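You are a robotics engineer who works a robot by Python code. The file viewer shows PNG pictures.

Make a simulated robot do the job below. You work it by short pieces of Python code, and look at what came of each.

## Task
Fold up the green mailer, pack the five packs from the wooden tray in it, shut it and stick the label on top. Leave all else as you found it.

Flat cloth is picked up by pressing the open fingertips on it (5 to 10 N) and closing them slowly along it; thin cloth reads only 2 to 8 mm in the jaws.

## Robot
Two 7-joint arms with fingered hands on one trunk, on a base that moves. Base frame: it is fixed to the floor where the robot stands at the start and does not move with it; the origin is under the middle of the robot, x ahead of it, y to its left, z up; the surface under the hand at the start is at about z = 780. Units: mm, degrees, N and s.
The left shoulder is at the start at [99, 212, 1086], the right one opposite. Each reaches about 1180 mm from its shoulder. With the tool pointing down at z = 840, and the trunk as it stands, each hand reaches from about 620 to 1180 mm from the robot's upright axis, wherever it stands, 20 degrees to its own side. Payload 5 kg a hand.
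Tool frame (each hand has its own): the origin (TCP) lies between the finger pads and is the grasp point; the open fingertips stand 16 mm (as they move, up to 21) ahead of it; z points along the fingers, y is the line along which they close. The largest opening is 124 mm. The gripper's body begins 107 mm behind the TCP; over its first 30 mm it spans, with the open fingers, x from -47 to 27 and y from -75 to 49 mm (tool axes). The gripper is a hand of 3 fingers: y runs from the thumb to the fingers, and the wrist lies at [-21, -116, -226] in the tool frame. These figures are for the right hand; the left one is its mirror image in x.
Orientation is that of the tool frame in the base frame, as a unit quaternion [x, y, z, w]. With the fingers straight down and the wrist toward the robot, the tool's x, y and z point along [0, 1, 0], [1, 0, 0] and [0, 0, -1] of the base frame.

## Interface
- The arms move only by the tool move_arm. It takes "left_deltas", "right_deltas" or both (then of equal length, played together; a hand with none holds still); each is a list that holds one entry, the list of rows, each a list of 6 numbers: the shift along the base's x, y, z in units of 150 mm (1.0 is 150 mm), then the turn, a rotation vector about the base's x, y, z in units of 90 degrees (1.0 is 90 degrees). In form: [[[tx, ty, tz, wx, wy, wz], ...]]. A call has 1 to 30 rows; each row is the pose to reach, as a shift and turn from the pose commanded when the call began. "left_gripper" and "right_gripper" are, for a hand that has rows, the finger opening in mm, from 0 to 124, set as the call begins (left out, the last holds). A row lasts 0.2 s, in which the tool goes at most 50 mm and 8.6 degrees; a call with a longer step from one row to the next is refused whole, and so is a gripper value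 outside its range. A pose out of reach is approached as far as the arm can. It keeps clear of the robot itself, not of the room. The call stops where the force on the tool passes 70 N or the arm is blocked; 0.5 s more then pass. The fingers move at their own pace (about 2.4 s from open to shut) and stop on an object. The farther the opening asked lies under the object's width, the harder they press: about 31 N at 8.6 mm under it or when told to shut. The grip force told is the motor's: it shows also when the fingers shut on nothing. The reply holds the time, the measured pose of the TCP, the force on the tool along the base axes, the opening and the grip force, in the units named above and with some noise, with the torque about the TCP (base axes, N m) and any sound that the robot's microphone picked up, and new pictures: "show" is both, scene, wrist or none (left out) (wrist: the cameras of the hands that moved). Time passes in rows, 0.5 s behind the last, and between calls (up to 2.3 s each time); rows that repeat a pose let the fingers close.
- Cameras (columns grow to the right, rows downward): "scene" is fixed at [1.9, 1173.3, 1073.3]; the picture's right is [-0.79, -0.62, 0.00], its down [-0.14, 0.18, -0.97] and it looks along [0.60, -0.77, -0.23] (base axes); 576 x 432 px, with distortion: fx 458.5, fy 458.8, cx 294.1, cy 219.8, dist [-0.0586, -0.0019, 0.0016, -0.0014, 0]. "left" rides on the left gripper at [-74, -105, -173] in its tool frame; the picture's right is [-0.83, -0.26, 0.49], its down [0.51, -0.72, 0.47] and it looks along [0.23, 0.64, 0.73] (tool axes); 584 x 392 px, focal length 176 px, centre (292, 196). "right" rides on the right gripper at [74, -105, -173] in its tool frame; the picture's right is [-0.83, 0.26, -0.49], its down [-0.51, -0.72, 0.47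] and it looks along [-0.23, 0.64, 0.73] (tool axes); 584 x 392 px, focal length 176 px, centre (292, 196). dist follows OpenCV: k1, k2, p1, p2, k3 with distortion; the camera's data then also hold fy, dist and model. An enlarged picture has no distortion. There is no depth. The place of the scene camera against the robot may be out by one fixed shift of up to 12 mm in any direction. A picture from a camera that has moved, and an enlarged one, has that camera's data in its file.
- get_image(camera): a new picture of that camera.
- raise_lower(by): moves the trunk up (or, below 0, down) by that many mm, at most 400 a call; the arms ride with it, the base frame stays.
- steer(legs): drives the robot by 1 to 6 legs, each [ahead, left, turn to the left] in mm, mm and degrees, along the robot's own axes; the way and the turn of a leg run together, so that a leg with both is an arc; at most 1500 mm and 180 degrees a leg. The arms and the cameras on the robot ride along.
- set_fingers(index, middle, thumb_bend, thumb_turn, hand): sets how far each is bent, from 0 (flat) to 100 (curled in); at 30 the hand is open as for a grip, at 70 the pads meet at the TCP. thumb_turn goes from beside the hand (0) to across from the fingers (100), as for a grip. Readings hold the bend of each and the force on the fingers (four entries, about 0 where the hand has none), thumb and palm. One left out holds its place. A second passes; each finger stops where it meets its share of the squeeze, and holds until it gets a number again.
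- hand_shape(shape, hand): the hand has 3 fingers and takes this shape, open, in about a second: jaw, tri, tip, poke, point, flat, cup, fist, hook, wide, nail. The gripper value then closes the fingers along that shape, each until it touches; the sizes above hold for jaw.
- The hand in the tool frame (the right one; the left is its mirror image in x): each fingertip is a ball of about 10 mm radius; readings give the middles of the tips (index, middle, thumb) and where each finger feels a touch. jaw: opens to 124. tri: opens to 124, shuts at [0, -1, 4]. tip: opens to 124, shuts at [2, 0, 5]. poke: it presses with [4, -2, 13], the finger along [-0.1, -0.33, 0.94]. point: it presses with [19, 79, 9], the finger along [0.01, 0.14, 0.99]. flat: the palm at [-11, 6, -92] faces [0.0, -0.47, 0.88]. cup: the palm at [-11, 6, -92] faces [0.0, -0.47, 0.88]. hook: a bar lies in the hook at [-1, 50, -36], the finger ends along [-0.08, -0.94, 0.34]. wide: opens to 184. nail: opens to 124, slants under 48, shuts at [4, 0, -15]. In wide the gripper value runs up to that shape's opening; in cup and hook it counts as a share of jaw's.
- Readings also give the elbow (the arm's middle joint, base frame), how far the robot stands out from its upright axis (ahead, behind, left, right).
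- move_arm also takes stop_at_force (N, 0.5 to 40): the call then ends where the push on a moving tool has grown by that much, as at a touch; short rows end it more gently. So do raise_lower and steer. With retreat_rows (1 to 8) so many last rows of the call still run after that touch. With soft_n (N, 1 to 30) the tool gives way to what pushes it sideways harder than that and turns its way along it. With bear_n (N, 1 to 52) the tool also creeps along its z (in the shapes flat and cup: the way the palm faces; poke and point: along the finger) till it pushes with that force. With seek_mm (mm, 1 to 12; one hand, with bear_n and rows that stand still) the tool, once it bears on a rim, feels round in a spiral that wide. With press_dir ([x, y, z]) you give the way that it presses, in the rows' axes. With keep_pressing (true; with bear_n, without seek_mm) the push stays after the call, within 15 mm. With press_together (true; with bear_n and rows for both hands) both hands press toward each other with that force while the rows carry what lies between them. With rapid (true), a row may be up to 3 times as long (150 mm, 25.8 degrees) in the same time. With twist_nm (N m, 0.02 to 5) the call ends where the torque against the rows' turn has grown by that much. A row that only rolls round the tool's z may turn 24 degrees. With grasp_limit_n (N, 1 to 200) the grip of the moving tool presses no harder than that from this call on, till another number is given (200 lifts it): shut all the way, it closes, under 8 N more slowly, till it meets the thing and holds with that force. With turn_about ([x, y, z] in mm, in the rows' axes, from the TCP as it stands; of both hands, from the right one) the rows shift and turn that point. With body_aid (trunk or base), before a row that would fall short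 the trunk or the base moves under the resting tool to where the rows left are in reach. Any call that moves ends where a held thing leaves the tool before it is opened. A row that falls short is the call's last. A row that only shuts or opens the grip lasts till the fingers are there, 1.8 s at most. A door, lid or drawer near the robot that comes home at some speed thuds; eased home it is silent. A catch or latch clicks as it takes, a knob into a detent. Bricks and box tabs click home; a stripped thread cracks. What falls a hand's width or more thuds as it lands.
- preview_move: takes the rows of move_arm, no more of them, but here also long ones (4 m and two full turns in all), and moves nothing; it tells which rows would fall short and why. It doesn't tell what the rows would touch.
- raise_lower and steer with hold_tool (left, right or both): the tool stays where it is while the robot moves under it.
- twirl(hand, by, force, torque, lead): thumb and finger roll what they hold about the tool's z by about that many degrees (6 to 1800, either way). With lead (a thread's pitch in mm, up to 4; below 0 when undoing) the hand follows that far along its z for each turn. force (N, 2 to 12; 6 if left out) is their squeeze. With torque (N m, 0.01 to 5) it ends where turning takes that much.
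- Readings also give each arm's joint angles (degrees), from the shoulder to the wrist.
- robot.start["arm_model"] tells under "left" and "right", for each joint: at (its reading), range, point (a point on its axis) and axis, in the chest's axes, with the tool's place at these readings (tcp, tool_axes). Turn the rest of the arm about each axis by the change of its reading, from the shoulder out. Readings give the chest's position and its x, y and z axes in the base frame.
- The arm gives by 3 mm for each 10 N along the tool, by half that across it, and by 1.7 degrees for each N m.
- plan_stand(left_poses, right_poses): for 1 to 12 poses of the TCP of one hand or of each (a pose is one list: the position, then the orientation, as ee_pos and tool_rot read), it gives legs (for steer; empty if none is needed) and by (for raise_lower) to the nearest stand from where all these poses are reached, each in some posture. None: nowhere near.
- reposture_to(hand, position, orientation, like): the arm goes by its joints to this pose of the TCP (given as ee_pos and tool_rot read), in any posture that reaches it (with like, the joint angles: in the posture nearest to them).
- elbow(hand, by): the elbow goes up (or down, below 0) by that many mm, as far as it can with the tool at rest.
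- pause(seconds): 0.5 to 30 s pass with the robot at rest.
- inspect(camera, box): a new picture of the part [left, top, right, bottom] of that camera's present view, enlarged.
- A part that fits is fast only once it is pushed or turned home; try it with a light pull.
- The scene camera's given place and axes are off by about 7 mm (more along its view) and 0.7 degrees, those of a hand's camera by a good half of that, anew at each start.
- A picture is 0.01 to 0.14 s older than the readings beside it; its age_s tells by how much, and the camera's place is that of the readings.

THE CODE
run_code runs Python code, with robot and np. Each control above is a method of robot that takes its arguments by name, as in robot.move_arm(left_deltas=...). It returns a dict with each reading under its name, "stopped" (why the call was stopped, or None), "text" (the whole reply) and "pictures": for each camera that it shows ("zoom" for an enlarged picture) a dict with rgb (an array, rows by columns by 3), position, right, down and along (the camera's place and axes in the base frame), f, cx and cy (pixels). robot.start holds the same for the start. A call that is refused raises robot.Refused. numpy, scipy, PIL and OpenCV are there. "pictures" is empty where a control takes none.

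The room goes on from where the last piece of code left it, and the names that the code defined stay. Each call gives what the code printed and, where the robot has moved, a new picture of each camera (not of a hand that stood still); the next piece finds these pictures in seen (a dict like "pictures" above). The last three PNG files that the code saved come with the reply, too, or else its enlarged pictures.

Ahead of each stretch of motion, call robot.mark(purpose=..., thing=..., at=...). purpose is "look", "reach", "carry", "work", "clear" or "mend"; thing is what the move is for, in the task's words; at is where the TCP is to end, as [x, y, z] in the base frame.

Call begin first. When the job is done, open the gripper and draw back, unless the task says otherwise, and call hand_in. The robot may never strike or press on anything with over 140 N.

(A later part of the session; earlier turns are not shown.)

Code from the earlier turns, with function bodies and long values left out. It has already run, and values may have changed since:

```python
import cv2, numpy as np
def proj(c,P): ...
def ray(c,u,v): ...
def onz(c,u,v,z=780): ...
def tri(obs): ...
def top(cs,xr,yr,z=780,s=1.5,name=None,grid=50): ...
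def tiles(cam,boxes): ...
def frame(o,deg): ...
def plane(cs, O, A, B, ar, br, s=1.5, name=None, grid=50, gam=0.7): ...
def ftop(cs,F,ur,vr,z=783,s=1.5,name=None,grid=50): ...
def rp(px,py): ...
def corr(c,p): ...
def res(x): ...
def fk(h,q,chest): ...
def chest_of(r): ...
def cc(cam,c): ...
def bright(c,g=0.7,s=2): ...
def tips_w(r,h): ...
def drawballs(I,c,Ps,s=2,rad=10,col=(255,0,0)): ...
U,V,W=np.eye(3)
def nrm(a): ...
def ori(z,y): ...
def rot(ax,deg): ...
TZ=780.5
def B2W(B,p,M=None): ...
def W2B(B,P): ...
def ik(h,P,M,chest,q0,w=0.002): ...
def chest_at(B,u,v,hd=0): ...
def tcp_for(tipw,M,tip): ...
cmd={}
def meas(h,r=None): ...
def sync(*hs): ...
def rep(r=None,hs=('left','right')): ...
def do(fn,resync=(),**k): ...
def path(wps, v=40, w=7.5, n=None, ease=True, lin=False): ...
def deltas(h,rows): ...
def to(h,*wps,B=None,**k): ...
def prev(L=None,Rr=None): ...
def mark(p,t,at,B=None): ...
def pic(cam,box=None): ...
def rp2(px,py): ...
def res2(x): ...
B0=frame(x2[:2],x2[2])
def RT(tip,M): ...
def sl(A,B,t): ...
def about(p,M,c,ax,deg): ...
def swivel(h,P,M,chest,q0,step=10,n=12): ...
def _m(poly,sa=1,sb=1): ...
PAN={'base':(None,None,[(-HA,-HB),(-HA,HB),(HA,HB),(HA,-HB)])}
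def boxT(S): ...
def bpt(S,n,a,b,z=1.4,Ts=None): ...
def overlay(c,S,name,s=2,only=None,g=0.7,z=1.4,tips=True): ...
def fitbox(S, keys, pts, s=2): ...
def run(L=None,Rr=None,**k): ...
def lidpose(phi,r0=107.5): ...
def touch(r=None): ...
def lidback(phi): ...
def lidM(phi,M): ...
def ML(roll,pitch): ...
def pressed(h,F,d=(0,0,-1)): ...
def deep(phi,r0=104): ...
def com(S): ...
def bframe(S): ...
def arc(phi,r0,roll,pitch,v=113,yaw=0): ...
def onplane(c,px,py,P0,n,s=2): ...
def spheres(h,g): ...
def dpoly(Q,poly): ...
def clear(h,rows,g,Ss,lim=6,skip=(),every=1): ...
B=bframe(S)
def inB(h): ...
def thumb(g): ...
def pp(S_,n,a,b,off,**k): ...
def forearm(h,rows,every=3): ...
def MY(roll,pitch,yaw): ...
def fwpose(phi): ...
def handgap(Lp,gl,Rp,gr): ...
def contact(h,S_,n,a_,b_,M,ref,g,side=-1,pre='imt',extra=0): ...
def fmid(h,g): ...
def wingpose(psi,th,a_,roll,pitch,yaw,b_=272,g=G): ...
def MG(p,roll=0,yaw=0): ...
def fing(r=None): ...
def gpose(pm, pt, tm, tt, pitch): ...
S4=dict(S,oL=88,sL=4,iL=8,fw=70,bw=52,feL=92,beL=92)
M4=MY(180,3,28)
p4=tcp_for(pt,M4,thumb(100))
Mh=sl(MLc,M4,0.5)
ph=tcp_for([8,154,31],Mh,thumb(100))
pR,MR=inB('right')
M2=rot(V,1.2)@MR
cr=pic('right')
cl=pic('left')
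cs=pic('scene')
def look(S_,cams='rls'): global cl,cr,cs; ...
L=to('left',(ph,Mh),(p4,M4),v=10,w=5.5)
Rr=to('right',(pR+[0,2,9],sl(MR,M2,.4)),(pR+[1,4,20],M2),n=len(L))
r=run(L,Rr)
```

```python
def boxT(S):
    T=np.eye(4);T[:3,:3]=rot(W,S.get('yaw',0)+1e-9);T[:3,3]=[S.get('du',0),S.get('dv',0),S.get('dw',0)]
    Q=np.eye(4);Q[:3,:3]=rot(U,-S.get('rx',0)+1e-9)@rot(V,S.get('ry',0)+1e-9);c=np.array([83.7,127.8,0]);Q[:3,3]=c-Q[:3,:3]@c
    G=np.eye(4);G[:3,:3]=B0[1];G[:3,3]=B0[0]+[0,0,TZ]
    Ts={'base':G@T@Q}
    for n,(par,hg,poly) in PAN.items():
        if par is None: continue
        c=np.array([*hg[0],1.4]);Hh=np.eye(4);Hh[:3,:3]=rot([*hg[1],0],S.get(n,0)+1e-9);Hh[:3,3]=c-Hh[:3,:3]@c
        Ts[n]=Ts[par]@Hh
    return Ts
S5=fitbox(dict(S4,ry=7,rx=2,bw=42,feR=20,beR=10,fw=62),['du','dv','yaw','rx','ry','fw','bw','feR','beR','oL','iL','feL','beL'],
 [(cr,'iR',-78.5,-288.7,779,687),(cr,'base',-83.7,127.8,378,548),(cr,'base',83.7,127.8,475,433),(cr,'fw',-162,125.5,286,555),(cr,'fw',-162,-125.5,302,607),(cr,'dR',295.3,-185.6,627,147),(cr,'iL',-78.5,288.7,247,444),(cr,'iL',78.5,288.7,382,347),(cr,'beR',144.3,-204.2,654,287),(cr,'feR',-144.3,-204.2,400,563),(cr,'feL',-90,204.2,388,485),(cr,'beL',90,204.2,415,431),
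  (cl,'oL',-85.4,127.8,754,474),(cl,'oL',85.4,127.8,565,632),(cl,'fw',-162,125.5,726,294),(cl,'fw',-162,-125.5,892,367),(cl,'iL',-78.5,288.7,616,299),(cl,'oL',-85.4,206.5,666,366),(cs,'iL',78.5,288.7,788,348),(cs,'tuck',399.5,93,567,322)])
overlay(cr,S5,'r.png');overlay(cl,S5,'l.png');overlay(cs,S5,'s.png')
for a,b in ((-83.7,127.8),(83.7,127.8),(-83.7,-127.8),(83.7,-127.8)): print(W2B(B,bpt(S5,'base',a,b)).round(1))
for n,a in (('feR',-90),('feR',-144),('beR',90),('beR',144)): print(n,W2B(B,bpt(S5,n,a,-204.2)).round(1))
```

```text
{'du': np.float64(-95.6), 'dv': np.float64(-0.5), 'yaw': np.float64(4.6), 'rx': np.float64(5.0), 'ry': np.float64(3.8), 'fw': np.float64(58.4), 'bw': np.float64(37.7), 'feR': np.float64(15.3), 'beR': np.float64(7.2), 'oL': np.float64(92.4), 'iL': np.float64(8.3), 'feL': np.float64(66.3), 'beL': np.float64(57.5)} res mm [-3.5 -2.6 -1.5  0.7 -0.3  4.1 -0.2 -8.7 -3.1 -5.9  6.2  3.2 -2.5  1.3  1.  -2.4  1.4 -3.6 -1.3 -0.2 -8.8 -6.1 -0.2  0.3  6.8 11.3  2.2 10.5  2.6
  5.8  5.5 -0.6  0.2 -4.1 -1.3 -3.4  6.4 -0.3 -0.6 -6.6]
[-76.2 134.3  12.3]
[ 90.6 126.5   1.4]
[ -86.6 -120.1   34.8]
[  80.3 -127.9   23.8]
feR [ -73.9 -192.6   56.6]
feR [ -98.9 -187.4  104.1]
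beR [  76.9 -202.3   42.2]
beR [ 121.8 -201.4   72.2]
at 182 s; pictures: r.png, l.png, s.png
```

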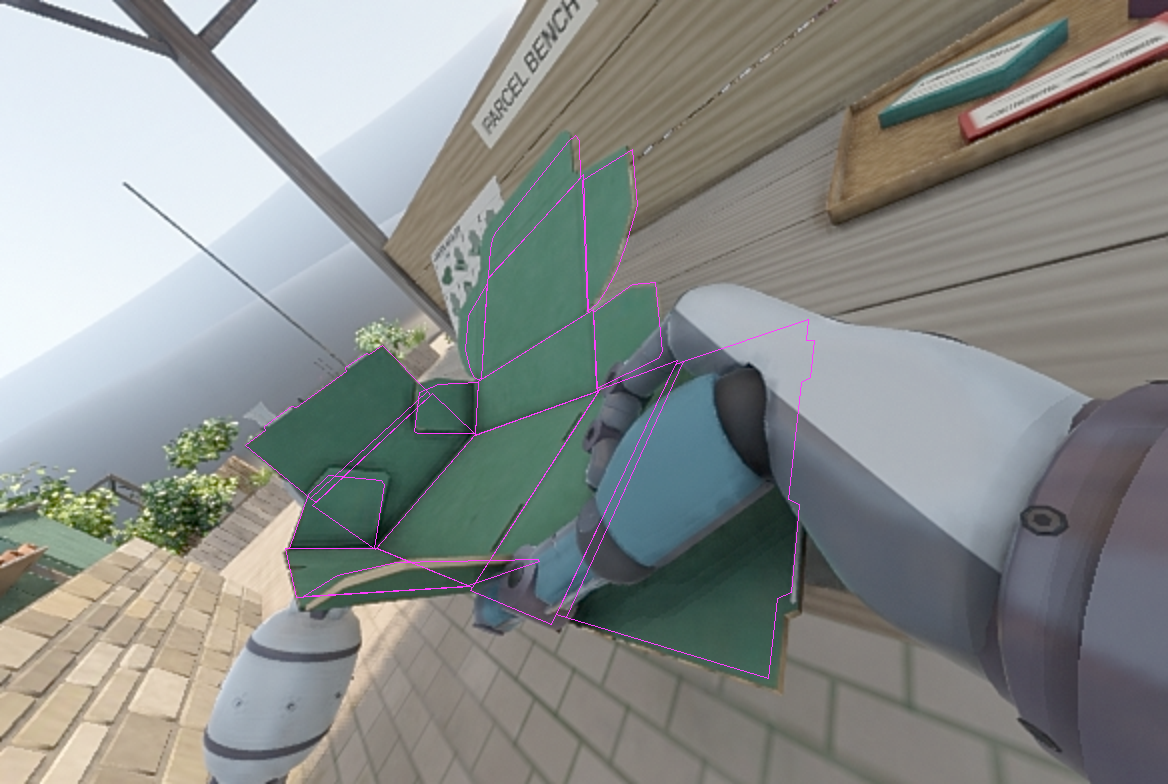

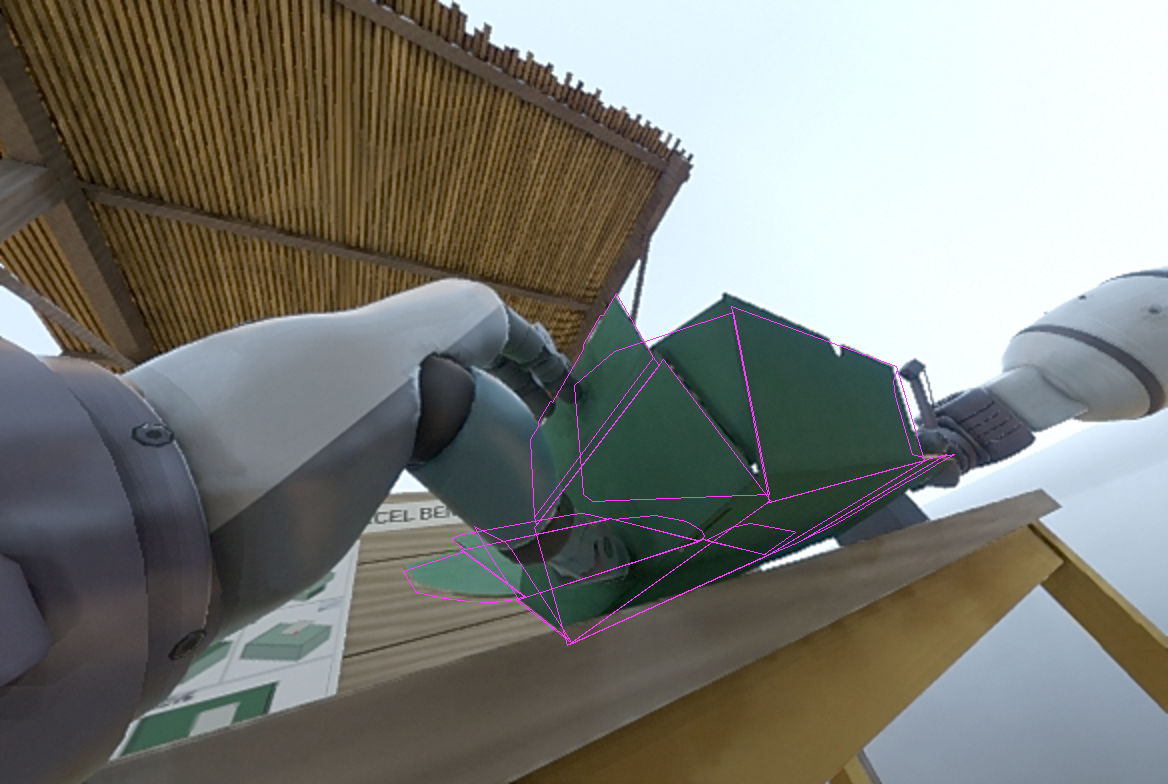

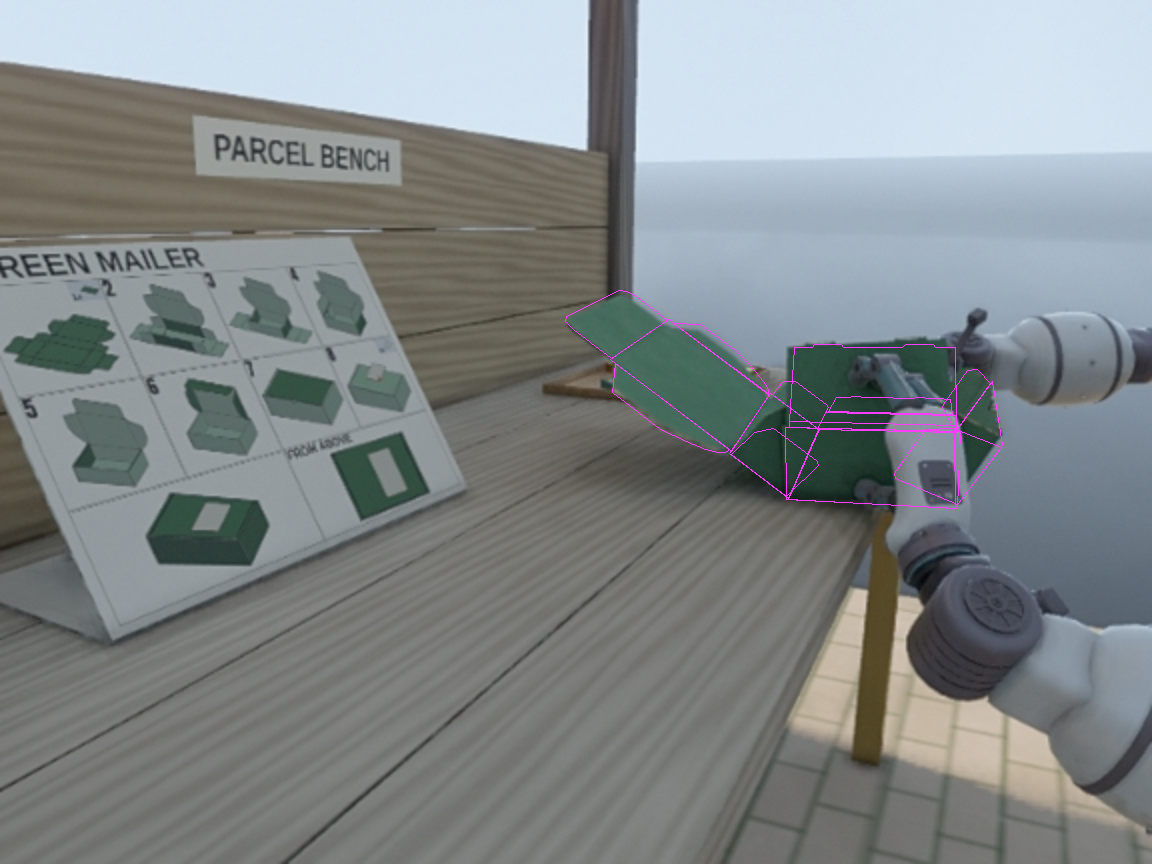

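```python
M_HL=rot(V,-18)@ML(180,90)
fi=np.array([-9,59.4,5.3])
def fw_(pt,M): return (tcp_for(pt,M,fi),M)
wpL=[fw_((8,158,138),MY(180,38,15)),fw_((10,180,150),sl(MY(180,72,0),M_HL,0.2)),fw_((10,160,188),M_HL),(np.array([5,80,165.]),M_HL),(np.array([16,30,90.]),M_HL),(np.array([22,25,42.]),M_HL)]
L=to('left',*wpL,v=26,w=7.5);print(len(L))
Sx=[dict(S5,oL=(85 if i<4 else 75 if i<13 else 48),feL=90,beL=90) for i in range(len(L))]
clear('left',L,100,Sx,lim=10);forearm('left',L,4);prev(L)
```

```text
26
0 [-108.  146.   81.] oL:tT+8o iL:iDT5-9i
1 [-111.  158.   83.] iL:iT-10i
2 [-113.  170.   85.] iL:iT-8o
3 [-115.  180.   88.] iL:iT-2o
4 [-115.  190.   92.] iL:iD-13o
5 [-114.  199.   96.] iL:mT-11o
6 [-113.  209.  101.] iL:iT-10i
7 [-111.  218.  108.] iL:iT-8o
8 [-109.  227.  117.] iL:mD-4o
9 [-107.  234.  127.] iL:mD-2o
10 [-107.  237.  139.] iL:mD-1o
11 [-107.  234.  157.] iL:iT-3o
12 [-107.  228.  181.] iL:iT+7i
13 [-107.  218.  196.] 
14 [-107.  194.  194.] 
15 [-107.  169.  190.] 
16 [-106.  145.  185.] 
17 [-106.  120.  180.] 
18 [-104.   96.  173.] 
19 [-101.   74.  163.] 
20 [-96.  56. 146.] 
21 [-92.  42. 126.] 
22 [-87.  32. 103.] 
23 [-83.  27.  79.] 
24 [-79.  25.  54.] 
25 [-78.  25.  42.] base:iT+3i
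  forearm 0 54 0.0 [50, 14, 4, 97, 127, -53, -86] [-644, 333, -137]
  forearm 4 93 0.0 [58, 29, 0, 99, 110, -63, -59] [-597, 447, -69]
  forearm 8 163 0.0 [75, 39, -13, 94, 101, -81, -51] [-521, 507, 35]
  forearm 12 228 0.0 [90, 38, -20, 98, 85, -96, -46] [-456, 496, 103]
  forearm 16 234 0.0 [93, 33, -27, 104, 76, -95, -40] [-425, 460, 109]
  forearm 20 202 0.0 [93, 27, -34, 103, 69, -91, -36] [-404, 410, 91]
  forearm 24 144 0.0 [87, 25, -37, 100, 64, -84, -40] [-422, 393, 49]
  forearm 25 137 0.0 [87, 25, -37, 99, 63, -83, -40] [-426, 393, 44]
every row is in reach
left fingertips at the last pose, as now bent (base frame): [[398.0, 149.0, 816.0], [421.0, 155.0, 824.0], [367.0, 256.0, 820.0]]
at 182 s; pictures: scene
```

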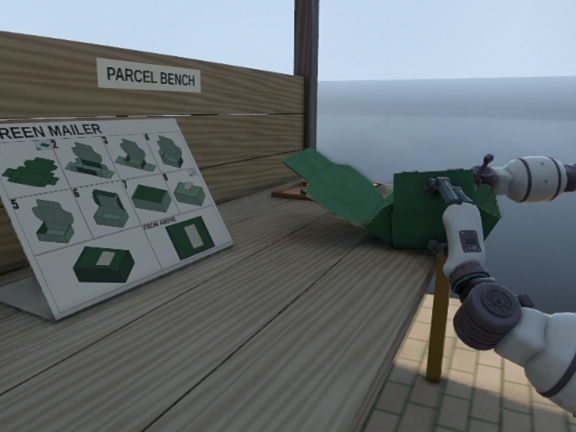

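```python
pR,MR=inB('right')
p2,M2=about(pR,MR,(108,-182,29),V,-6.5);p2=p2+[0,2,-5]
Rr=to('right',(p2,M2),n=5)
wpL[-1]=(np.array([22,25,48.]),M_HL)
L=to('left',*wpL,v=26,w=7.5)
mark('mend','floor of the green mailer',wpL[-1][0])
r=run(L,Rr,lg=80);fing()
look(dict(S5,oL=48,rx=2,ry=0))
```

```text
t 183.0 stopped stopped in row 3 (left hand): the held thing left the tool; the commanded pose is now the measured one []
  left tcp [  7.1 147.2  79.6] err [0. 0. 0.] 0.0 F [-0.1  0.3  0. ] gap 66.0 grip 10.3 ff [0.9, 0.0, 0.0, 0.0, 0.1, 0.0]
    tips [[3.9, 133.8, 121.2], [26.2, 144.9, 124.5], [6.3, 148.5, 40.3]] q [49.5, 14.9, 3.3, 97.6, 126.9, -52.3, -85.3] elb [-503.  405. -137.]
  right tcp [  -9.2 -179.1   28.3] err [0. 0. 0.] 0.0 F [ 1.  -0.5 -1.4] gap 56.2 grip 0.8 ff [0.0, 0.6, 0.0, 0.0, 0.7, 0.0]
    tips [[-25.7, -208.0, 43.8], [109.0, -185.4, 26.8], [-92.4, -180.5, 45.6]] q [81.9, 56.2, -54.8, 90.6, 139.8, -35.4, -4.3] elb [-534. -527.  116.]
['left_bend: [49.0, 47.0, 50.0, 100.0]', 'left_fingertips: [[-8.6, 42.6, 5.4], [16.3, 45.8, 5.1], [-0.3, -39.2, 3.2]]', 'left_touch: [[-13.4, 44.3, 15.6], -, -]', 'right_bend: [85.0, 8.0, 36.0, 87.0]', 'right_fingertips: [[6.8, -17.5, -31.5], [-16.8, 116.6, -11.6], [25.1, -81.1, -2.7]]', 'right_touch: [-, [-7.2, 97.1, -36.0], [24.9, -63.7, -25.8]]']
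at 184 s; pictures: scene, left, r.png, l.png, s.png
```

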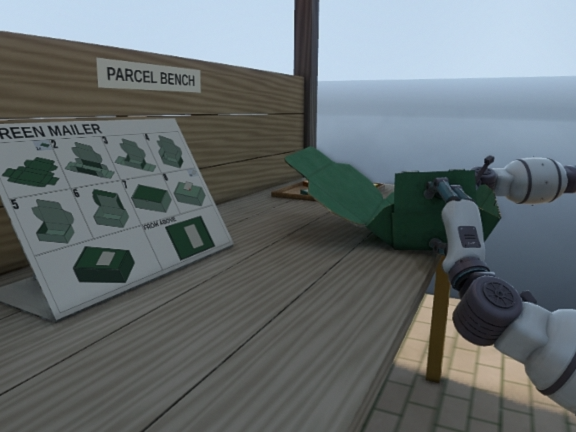

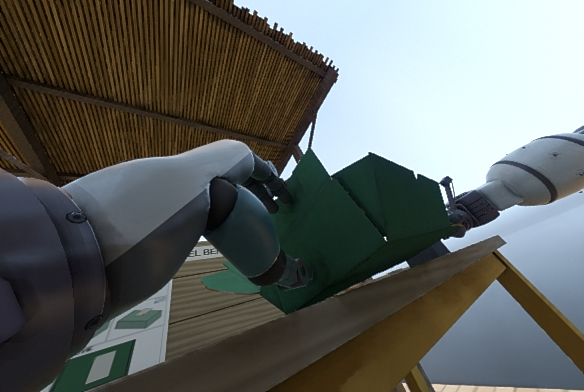

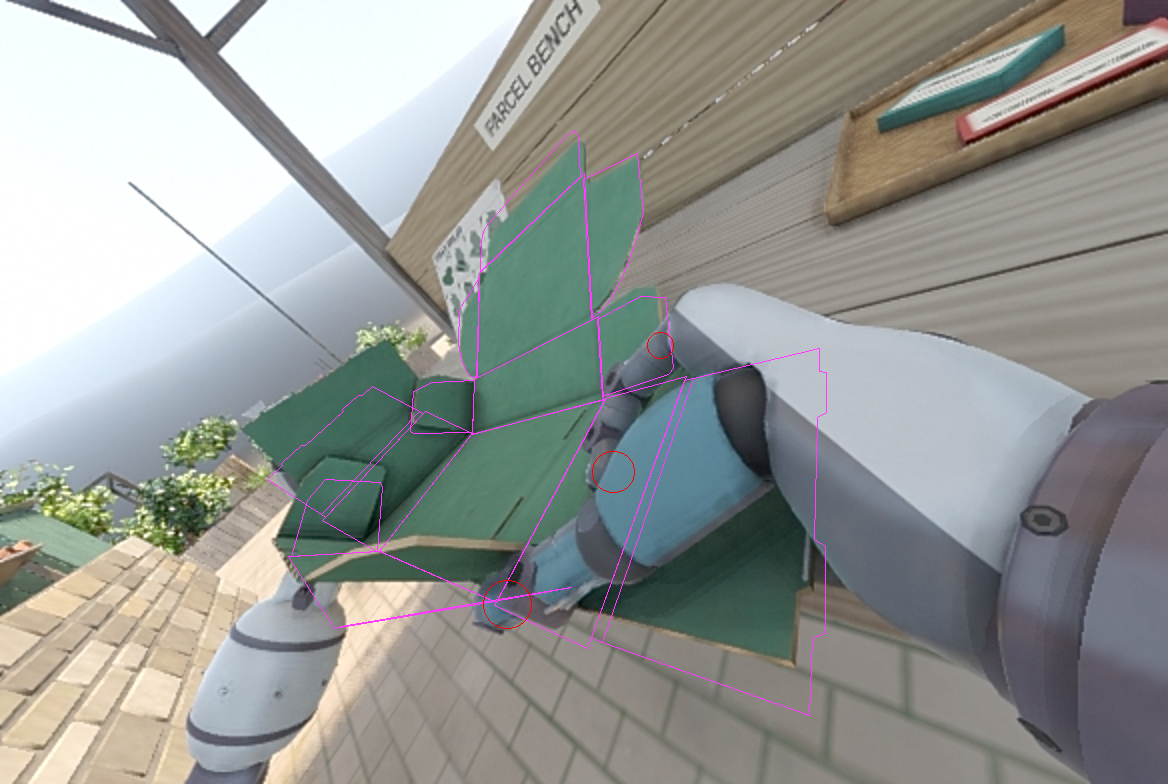

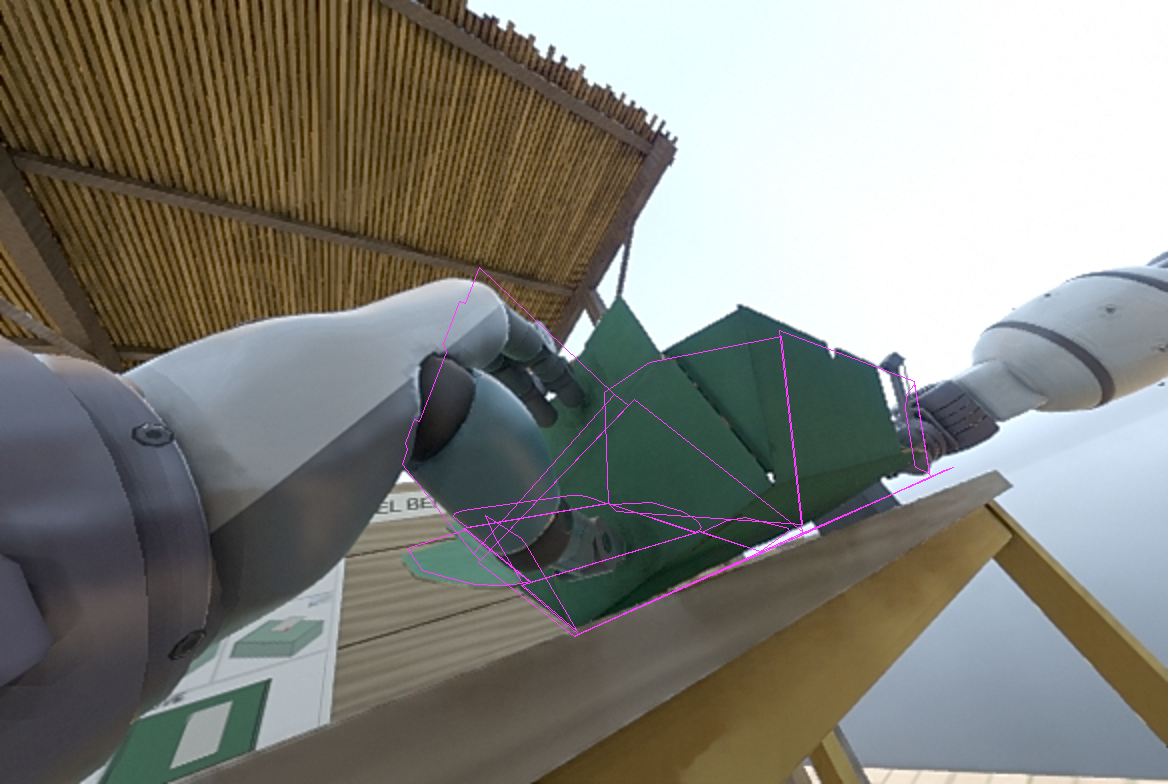

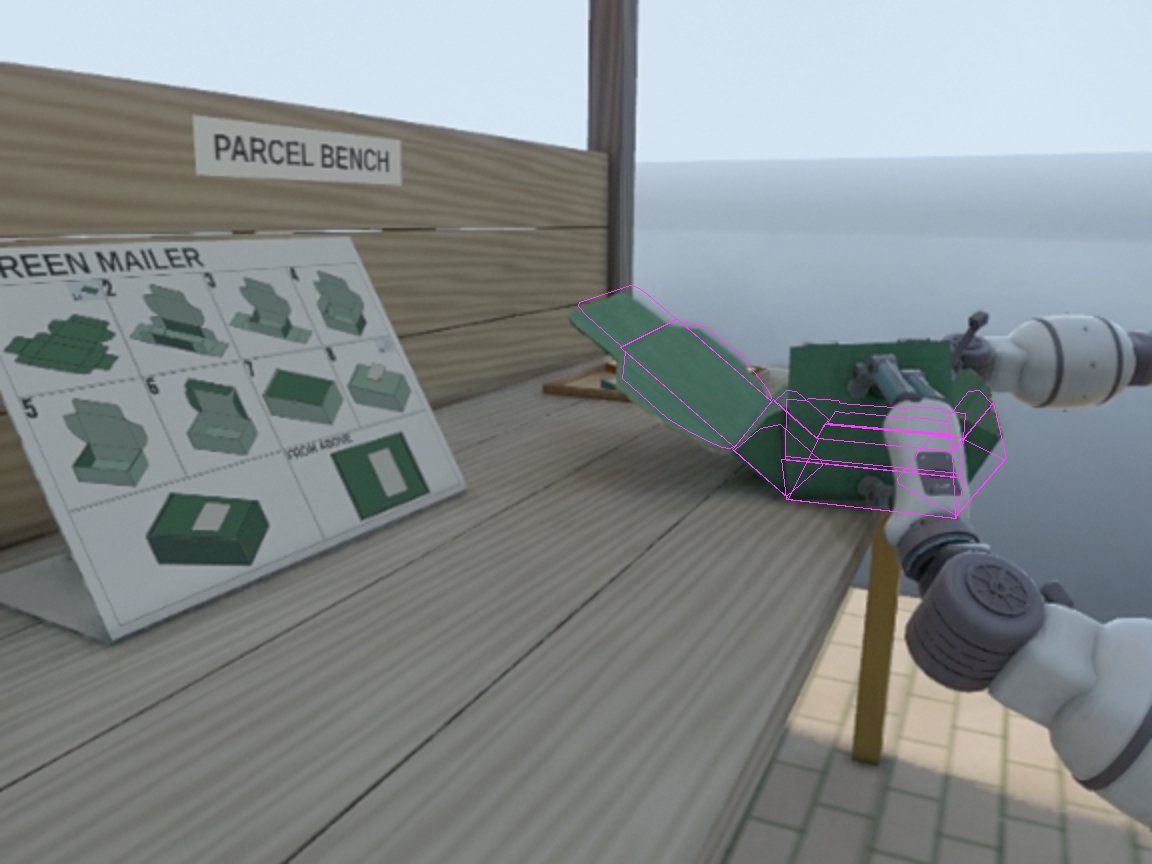

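```python
Rr=to('right',(p2,M2),n=4)
L=to('left',*wpL,v=26,w=7.5)
r=run(L,Rr,lg=86);fing()
look(dict(S5,oL=48,rx=2,ry=0))
```

```text
t 189.9 stopped None []
  left tcp [19.6 24.9 50. ] err [-2.4 -0.1  2. ] 0.1 F [ 0.1  0.2 -0.2] gap 84.7 grip 0.0 ff [0.1, 0.0, 0.0, 0.0, 0.0, 0.0]
    tips [[12.8, -28.1, 42.5], [37.2, -27.1, 50.5], [21.1, 79.5, 47.2]] q [93.1, 30.9, -47.4, 100.0, 69.4, -75.6, -36.2] elb [-265.  473.   96.]
  right tcp [  -8.5 -172.3   14.4] err [0.1 2.1 1.3] 0.1 F [ 0.1 -0.8 -0.3] gap 56.2 grip 0.1 ff [0.1, 0.5, 0.1, 0.0, 0.7, 0.0]
    tips [[-26.4, -201.1, 28.3], [109.3, -178.3, 24.8], [-92.9, -173.6, 23.2]] q [77.1, 54.1, -50.2, 89.8, 141.3, -35.0, -12.8] elb [-537. -518.   90.]
['left_bend: [42.0, 42.0, 43.0, 99.0]', 'left_fingertips: [[-8.9, 53.0, 5.0], [16.7, 52.0, 4.9], [0.6, -54.6, 3.2]]', 'right_bend: [85.0, 8.0, 36.0, 87.0]', 'right_fingertips: [[6.8, -17.5, -31.5], [-16.8, 116.6, -11.6], [25.1, -81.1, -2.7]]', 'right_touch: [-, [-6.6, 97.1, -35.3], [26.1, -63.2, -25.0]]']
at 190 s; pictures: scene, right, left, r.png, l.png, s.png
```

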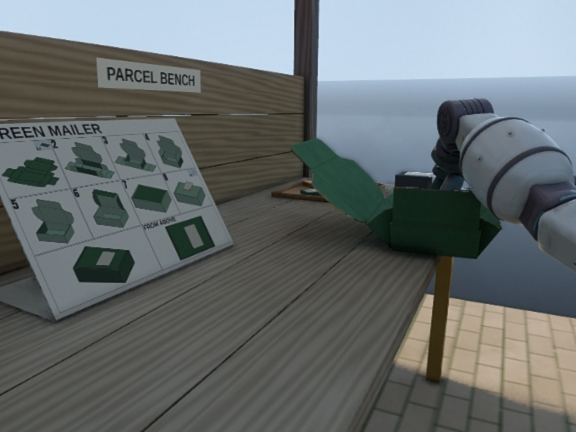

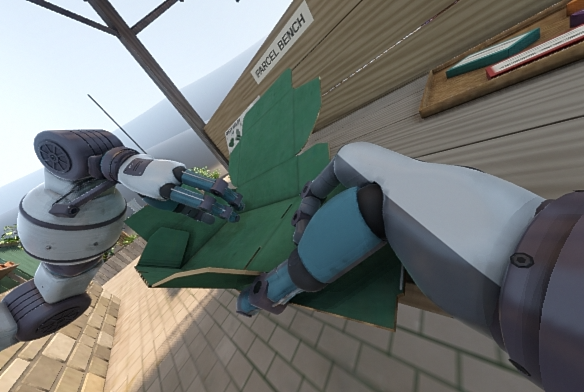

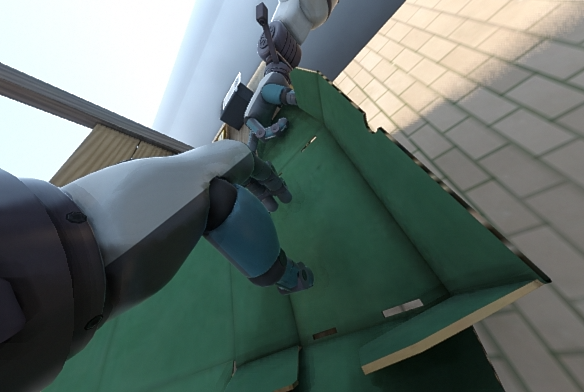

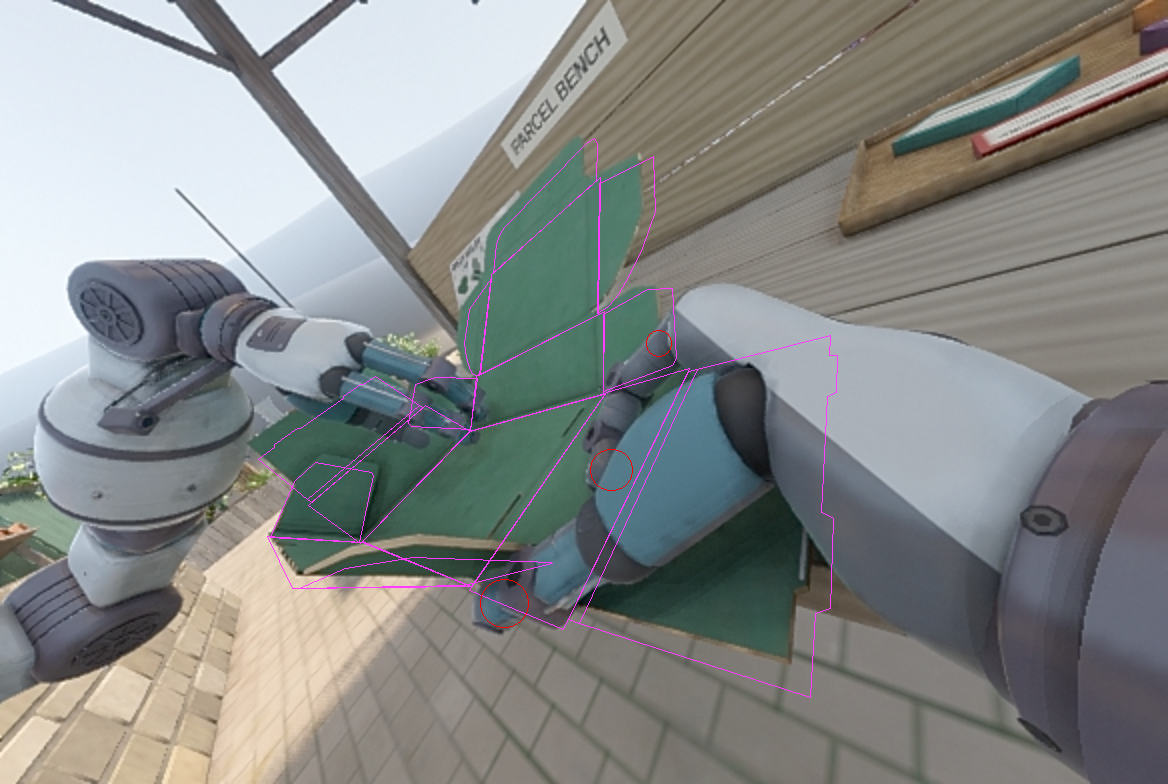

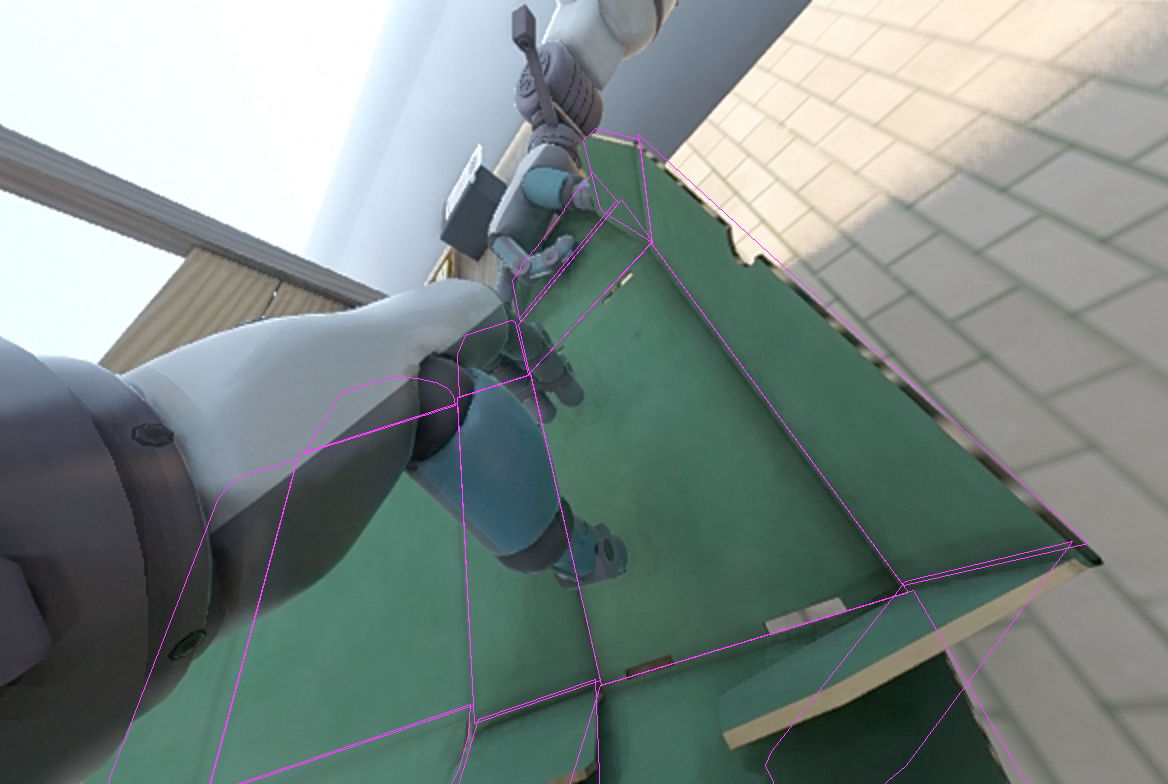

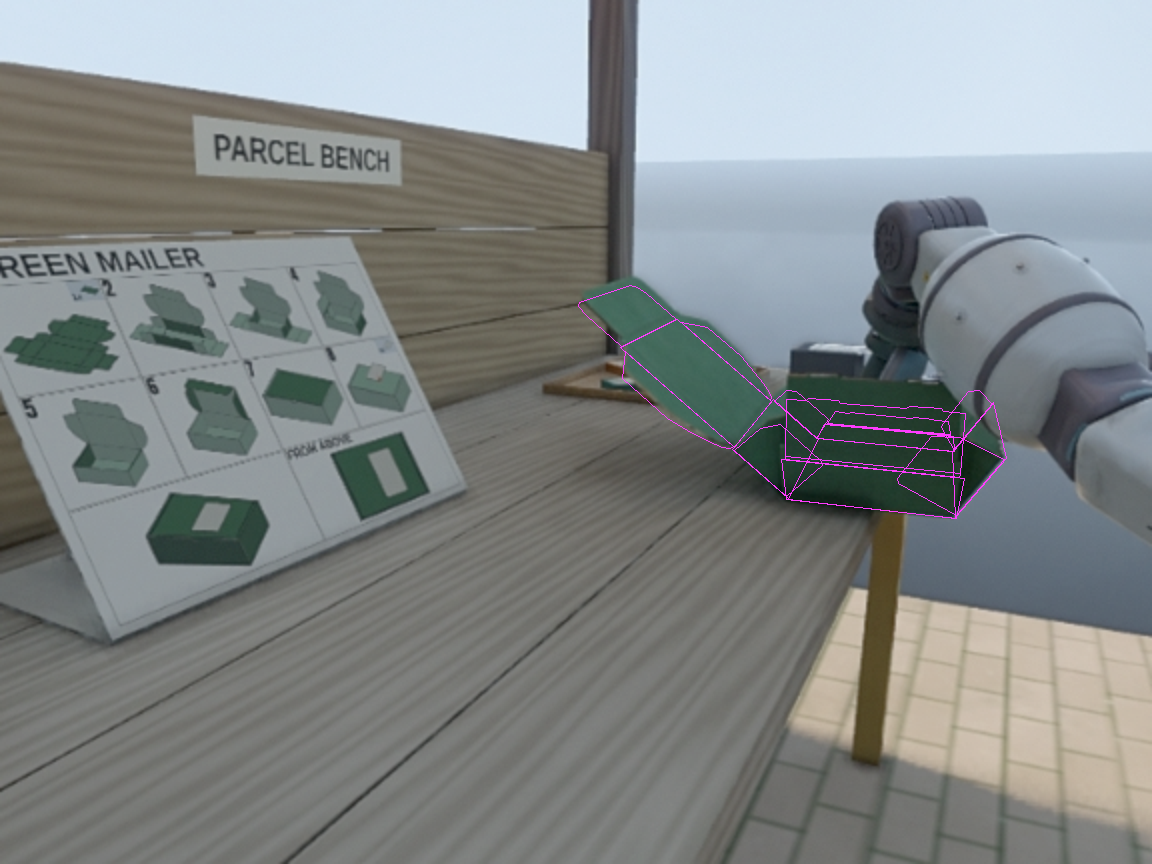

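```python
M_HL=rot(U,-2.2)@rot(V,-18)@ML(180,90)
mark('work','floor of the green mailer',(24,25,17))
r=run(to('left',(np.array([25,25,18.]),M_HL),v=10),None,quiet=True)
r=run([cmd['left']]*5,None,bear_n=22,keep_pressing=True,press_dir=[0,0,-1]);fing()
pressed('left',22)
look(dict(S5,oL=55,rx=0,ry=0),'rl')
```

```text
t 192.8 stopped None []
  left tcp [22.8 27.3 18.5] err [0. 0. 0.] 0.0 F [-0.5  0.4 18.8] gap 85.0 grip 0.1 ff [6.8, 0.1, 0.0, 0.0, 12.4, 0.0]
    tips [[16.8, -25.4, 12.6], [40.5, -24.6, 20.7], [25.3, 81.3, 15.0]] q [89.9, 31.2, -47.2, 99.5, 68.3, -71.9, -38.1] elb [-276.  478.   75.]
  right tcp [  -9.2 -170.8   16.7] err [-0.6  3.5  3.6] 0.1 F [-0.5 -1.2 -1.6] gap 56.2 grip 1.2 ff [0.1, 0.9, 0.1, 0.0, 0.8, 0.0]
    tips [[-27.1, -199.7, 30.5], [109.0, -174.7, 26.4], [-93.7, -172.1, 25.5]] q [77.1, 54.0, -50.2, 89.7, 141.4, -35.1, -12.8] elb [-537. -517.   90.]
['left_bend: [42.0, 42.0, 42.0, 100.0]', 'left_fingertips: [[-8.3, 52.4, 5.0], [16.7, 52.0, 4.9], [2.1, -54.1, 2.7]]', 'left_touch: [[-12.6, 56.9, 15.5], -, [-2.4, -60.1, 14.8]]', 'right_bend: [85.0, 8.0, 36.0, 88.0]', 'right_fingertips: [[6.8, -17.5, -31.5], [-16.7, 117.1, -9.2], [25.1, -81.1, -2.7]]', 'right_touch: [-, [-8.8, 98.6, -33.1], [24.2, -61.1, -30.9]]']
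at 193 s; pictures: scene, left, r.png, l.png
```

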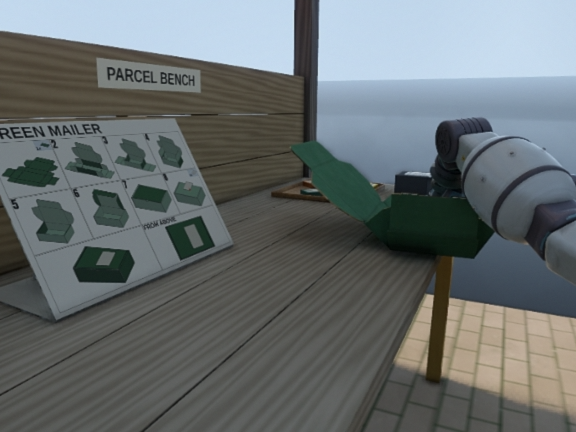

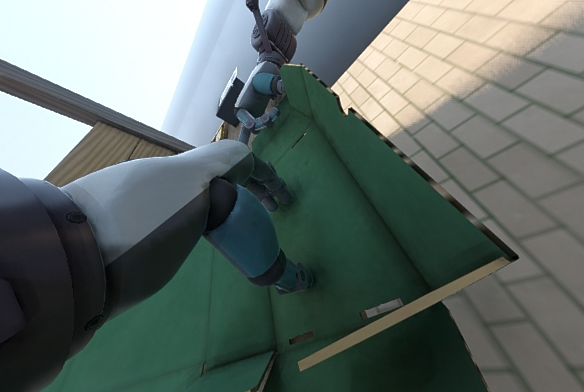

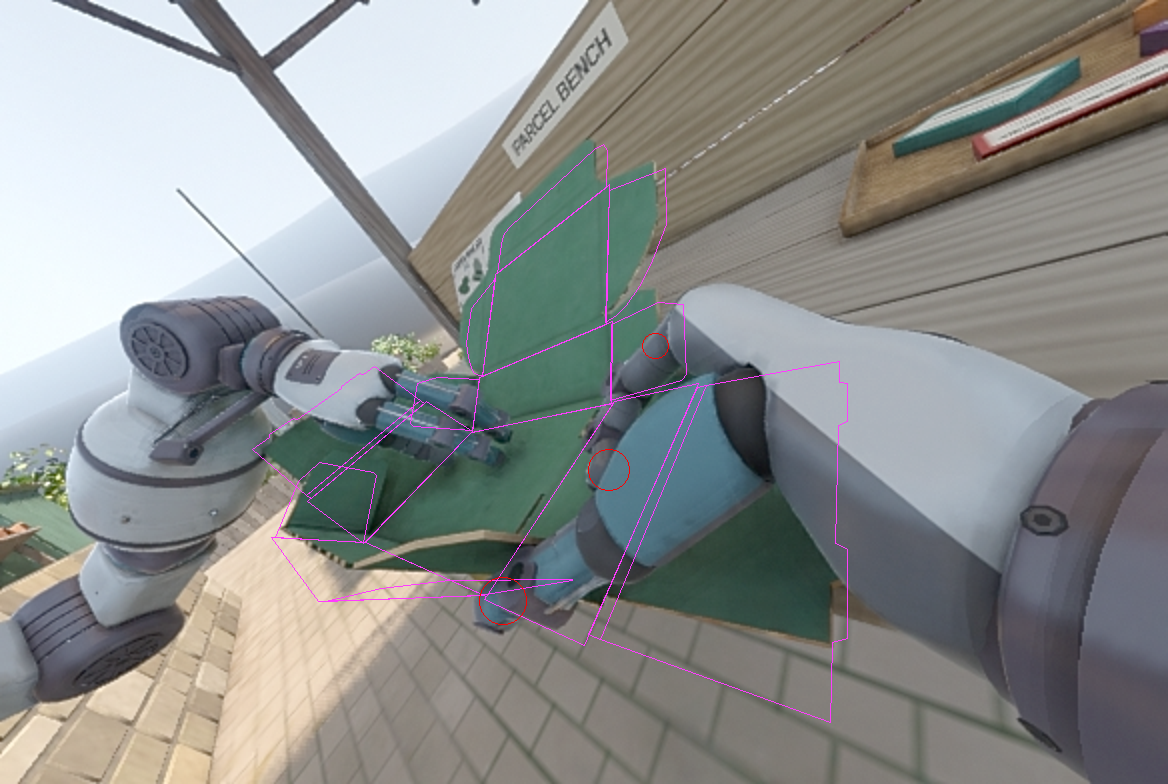

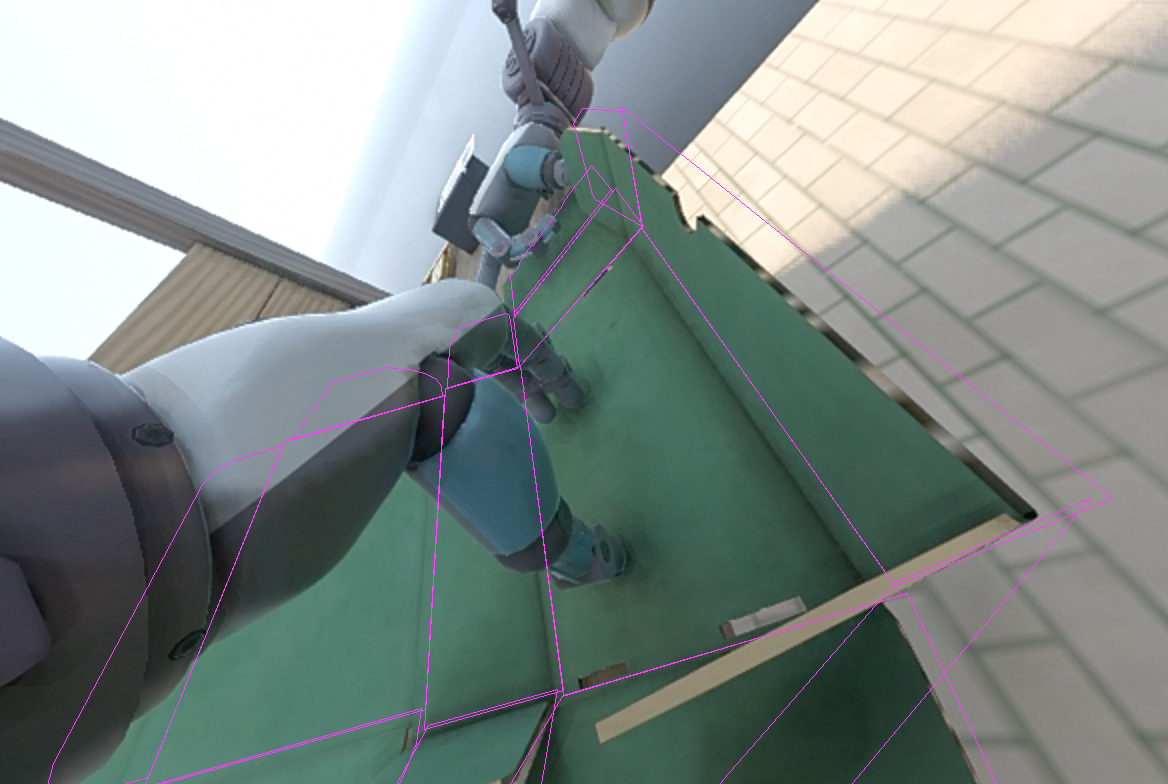

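```python
S6=fitbox(dict(S5,oL=55,rx=0,ry=0,du=-85,feR=30,beR=20,feL=80,beL=80,fw=65,bw=45),['du','dv','yaw','fw','bw','feR','beR','oL','feL'],
 [(cr,'iR',-78.5,-288.7,829,641),(cr,'fw',-162,125.5,280,528),(cr,'fw',-162,-125.5,348,565),(cr,'dR',295.3,-185.6,653,162),(cr,'iL',-78.5,288.7,256,447),(cr,'beR',144.3,-204.2,654,289),(cr,'feR',-144.3,-204.2,484,532),(cr,'base',-58,-121,520,531),(cr,'base',-31,-121,543,496),
  (cl,'base',-58,121,801,605),(cl,'base',-31,121,724,632),(cl,'base',31,121,625,670),(cl,'base',58,121,581,683),(cl,'fw',-162,125.5,1033,518),(cl,'fw',-162,-125.5,606,130),(cl,'feL',-144.3,204.2,598,733),(cl,'base',-58,-121,611,266)])
overlay(cr,S6,'r.png');overlay(cl,S6,'l.png')
for a,b in ((-83.7,127.8),(83.7,127.8),(-83.7,-127.8),(83.7,-127.8)): print(W2B(B,bpt(S6,'base',a,b)).round(1))
for n,a in (('feR',-90),('feR',-144),('beR',90),('beR',144)): print(n,W2B(B,bpt(S6,n,a,-204.2)).round(1))
```

```text
{'du': np.float64(-85.9), 'dv': np.float64(3.2), 'yaw': np.float64(6.1), 'fw': np.float64(59.9), 'bw': np.float64(41.4), 'feR': np.float64(15.5), 'beR': np.float64(25.1), 'oL': np.float64(55.2), 'feL': np.float64(82.6)} res mm [ 0.1  0.9  0.2  0.9  0.9  1.   0.  -0.1  0.4 -0.4  0.1 -0.3 -0.3 -0.  -0.2  1.6 -0.7  2.2 -3.8  0.8  3.4 -1.1 -1.5 -0.3  3.5 -0.   0.3  0.3 -2.6
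 -0.5  0.1 -0.  -1.1  5. ]
[-70.2 133.5   1.4]
[ 97.1 131.3   1.4]
[ -73.6 -122.1    1.4]
[  93.8 -124.3    1.4]
feR [ -59.2 -195.8   17.6]
feR [ -86.3 -195.4   64.3]
beR [  75.3 -192.9   30.9]
beR [ 115.7 -193.5   66.6]
at 193 s; pictures: r.png, l.png
```

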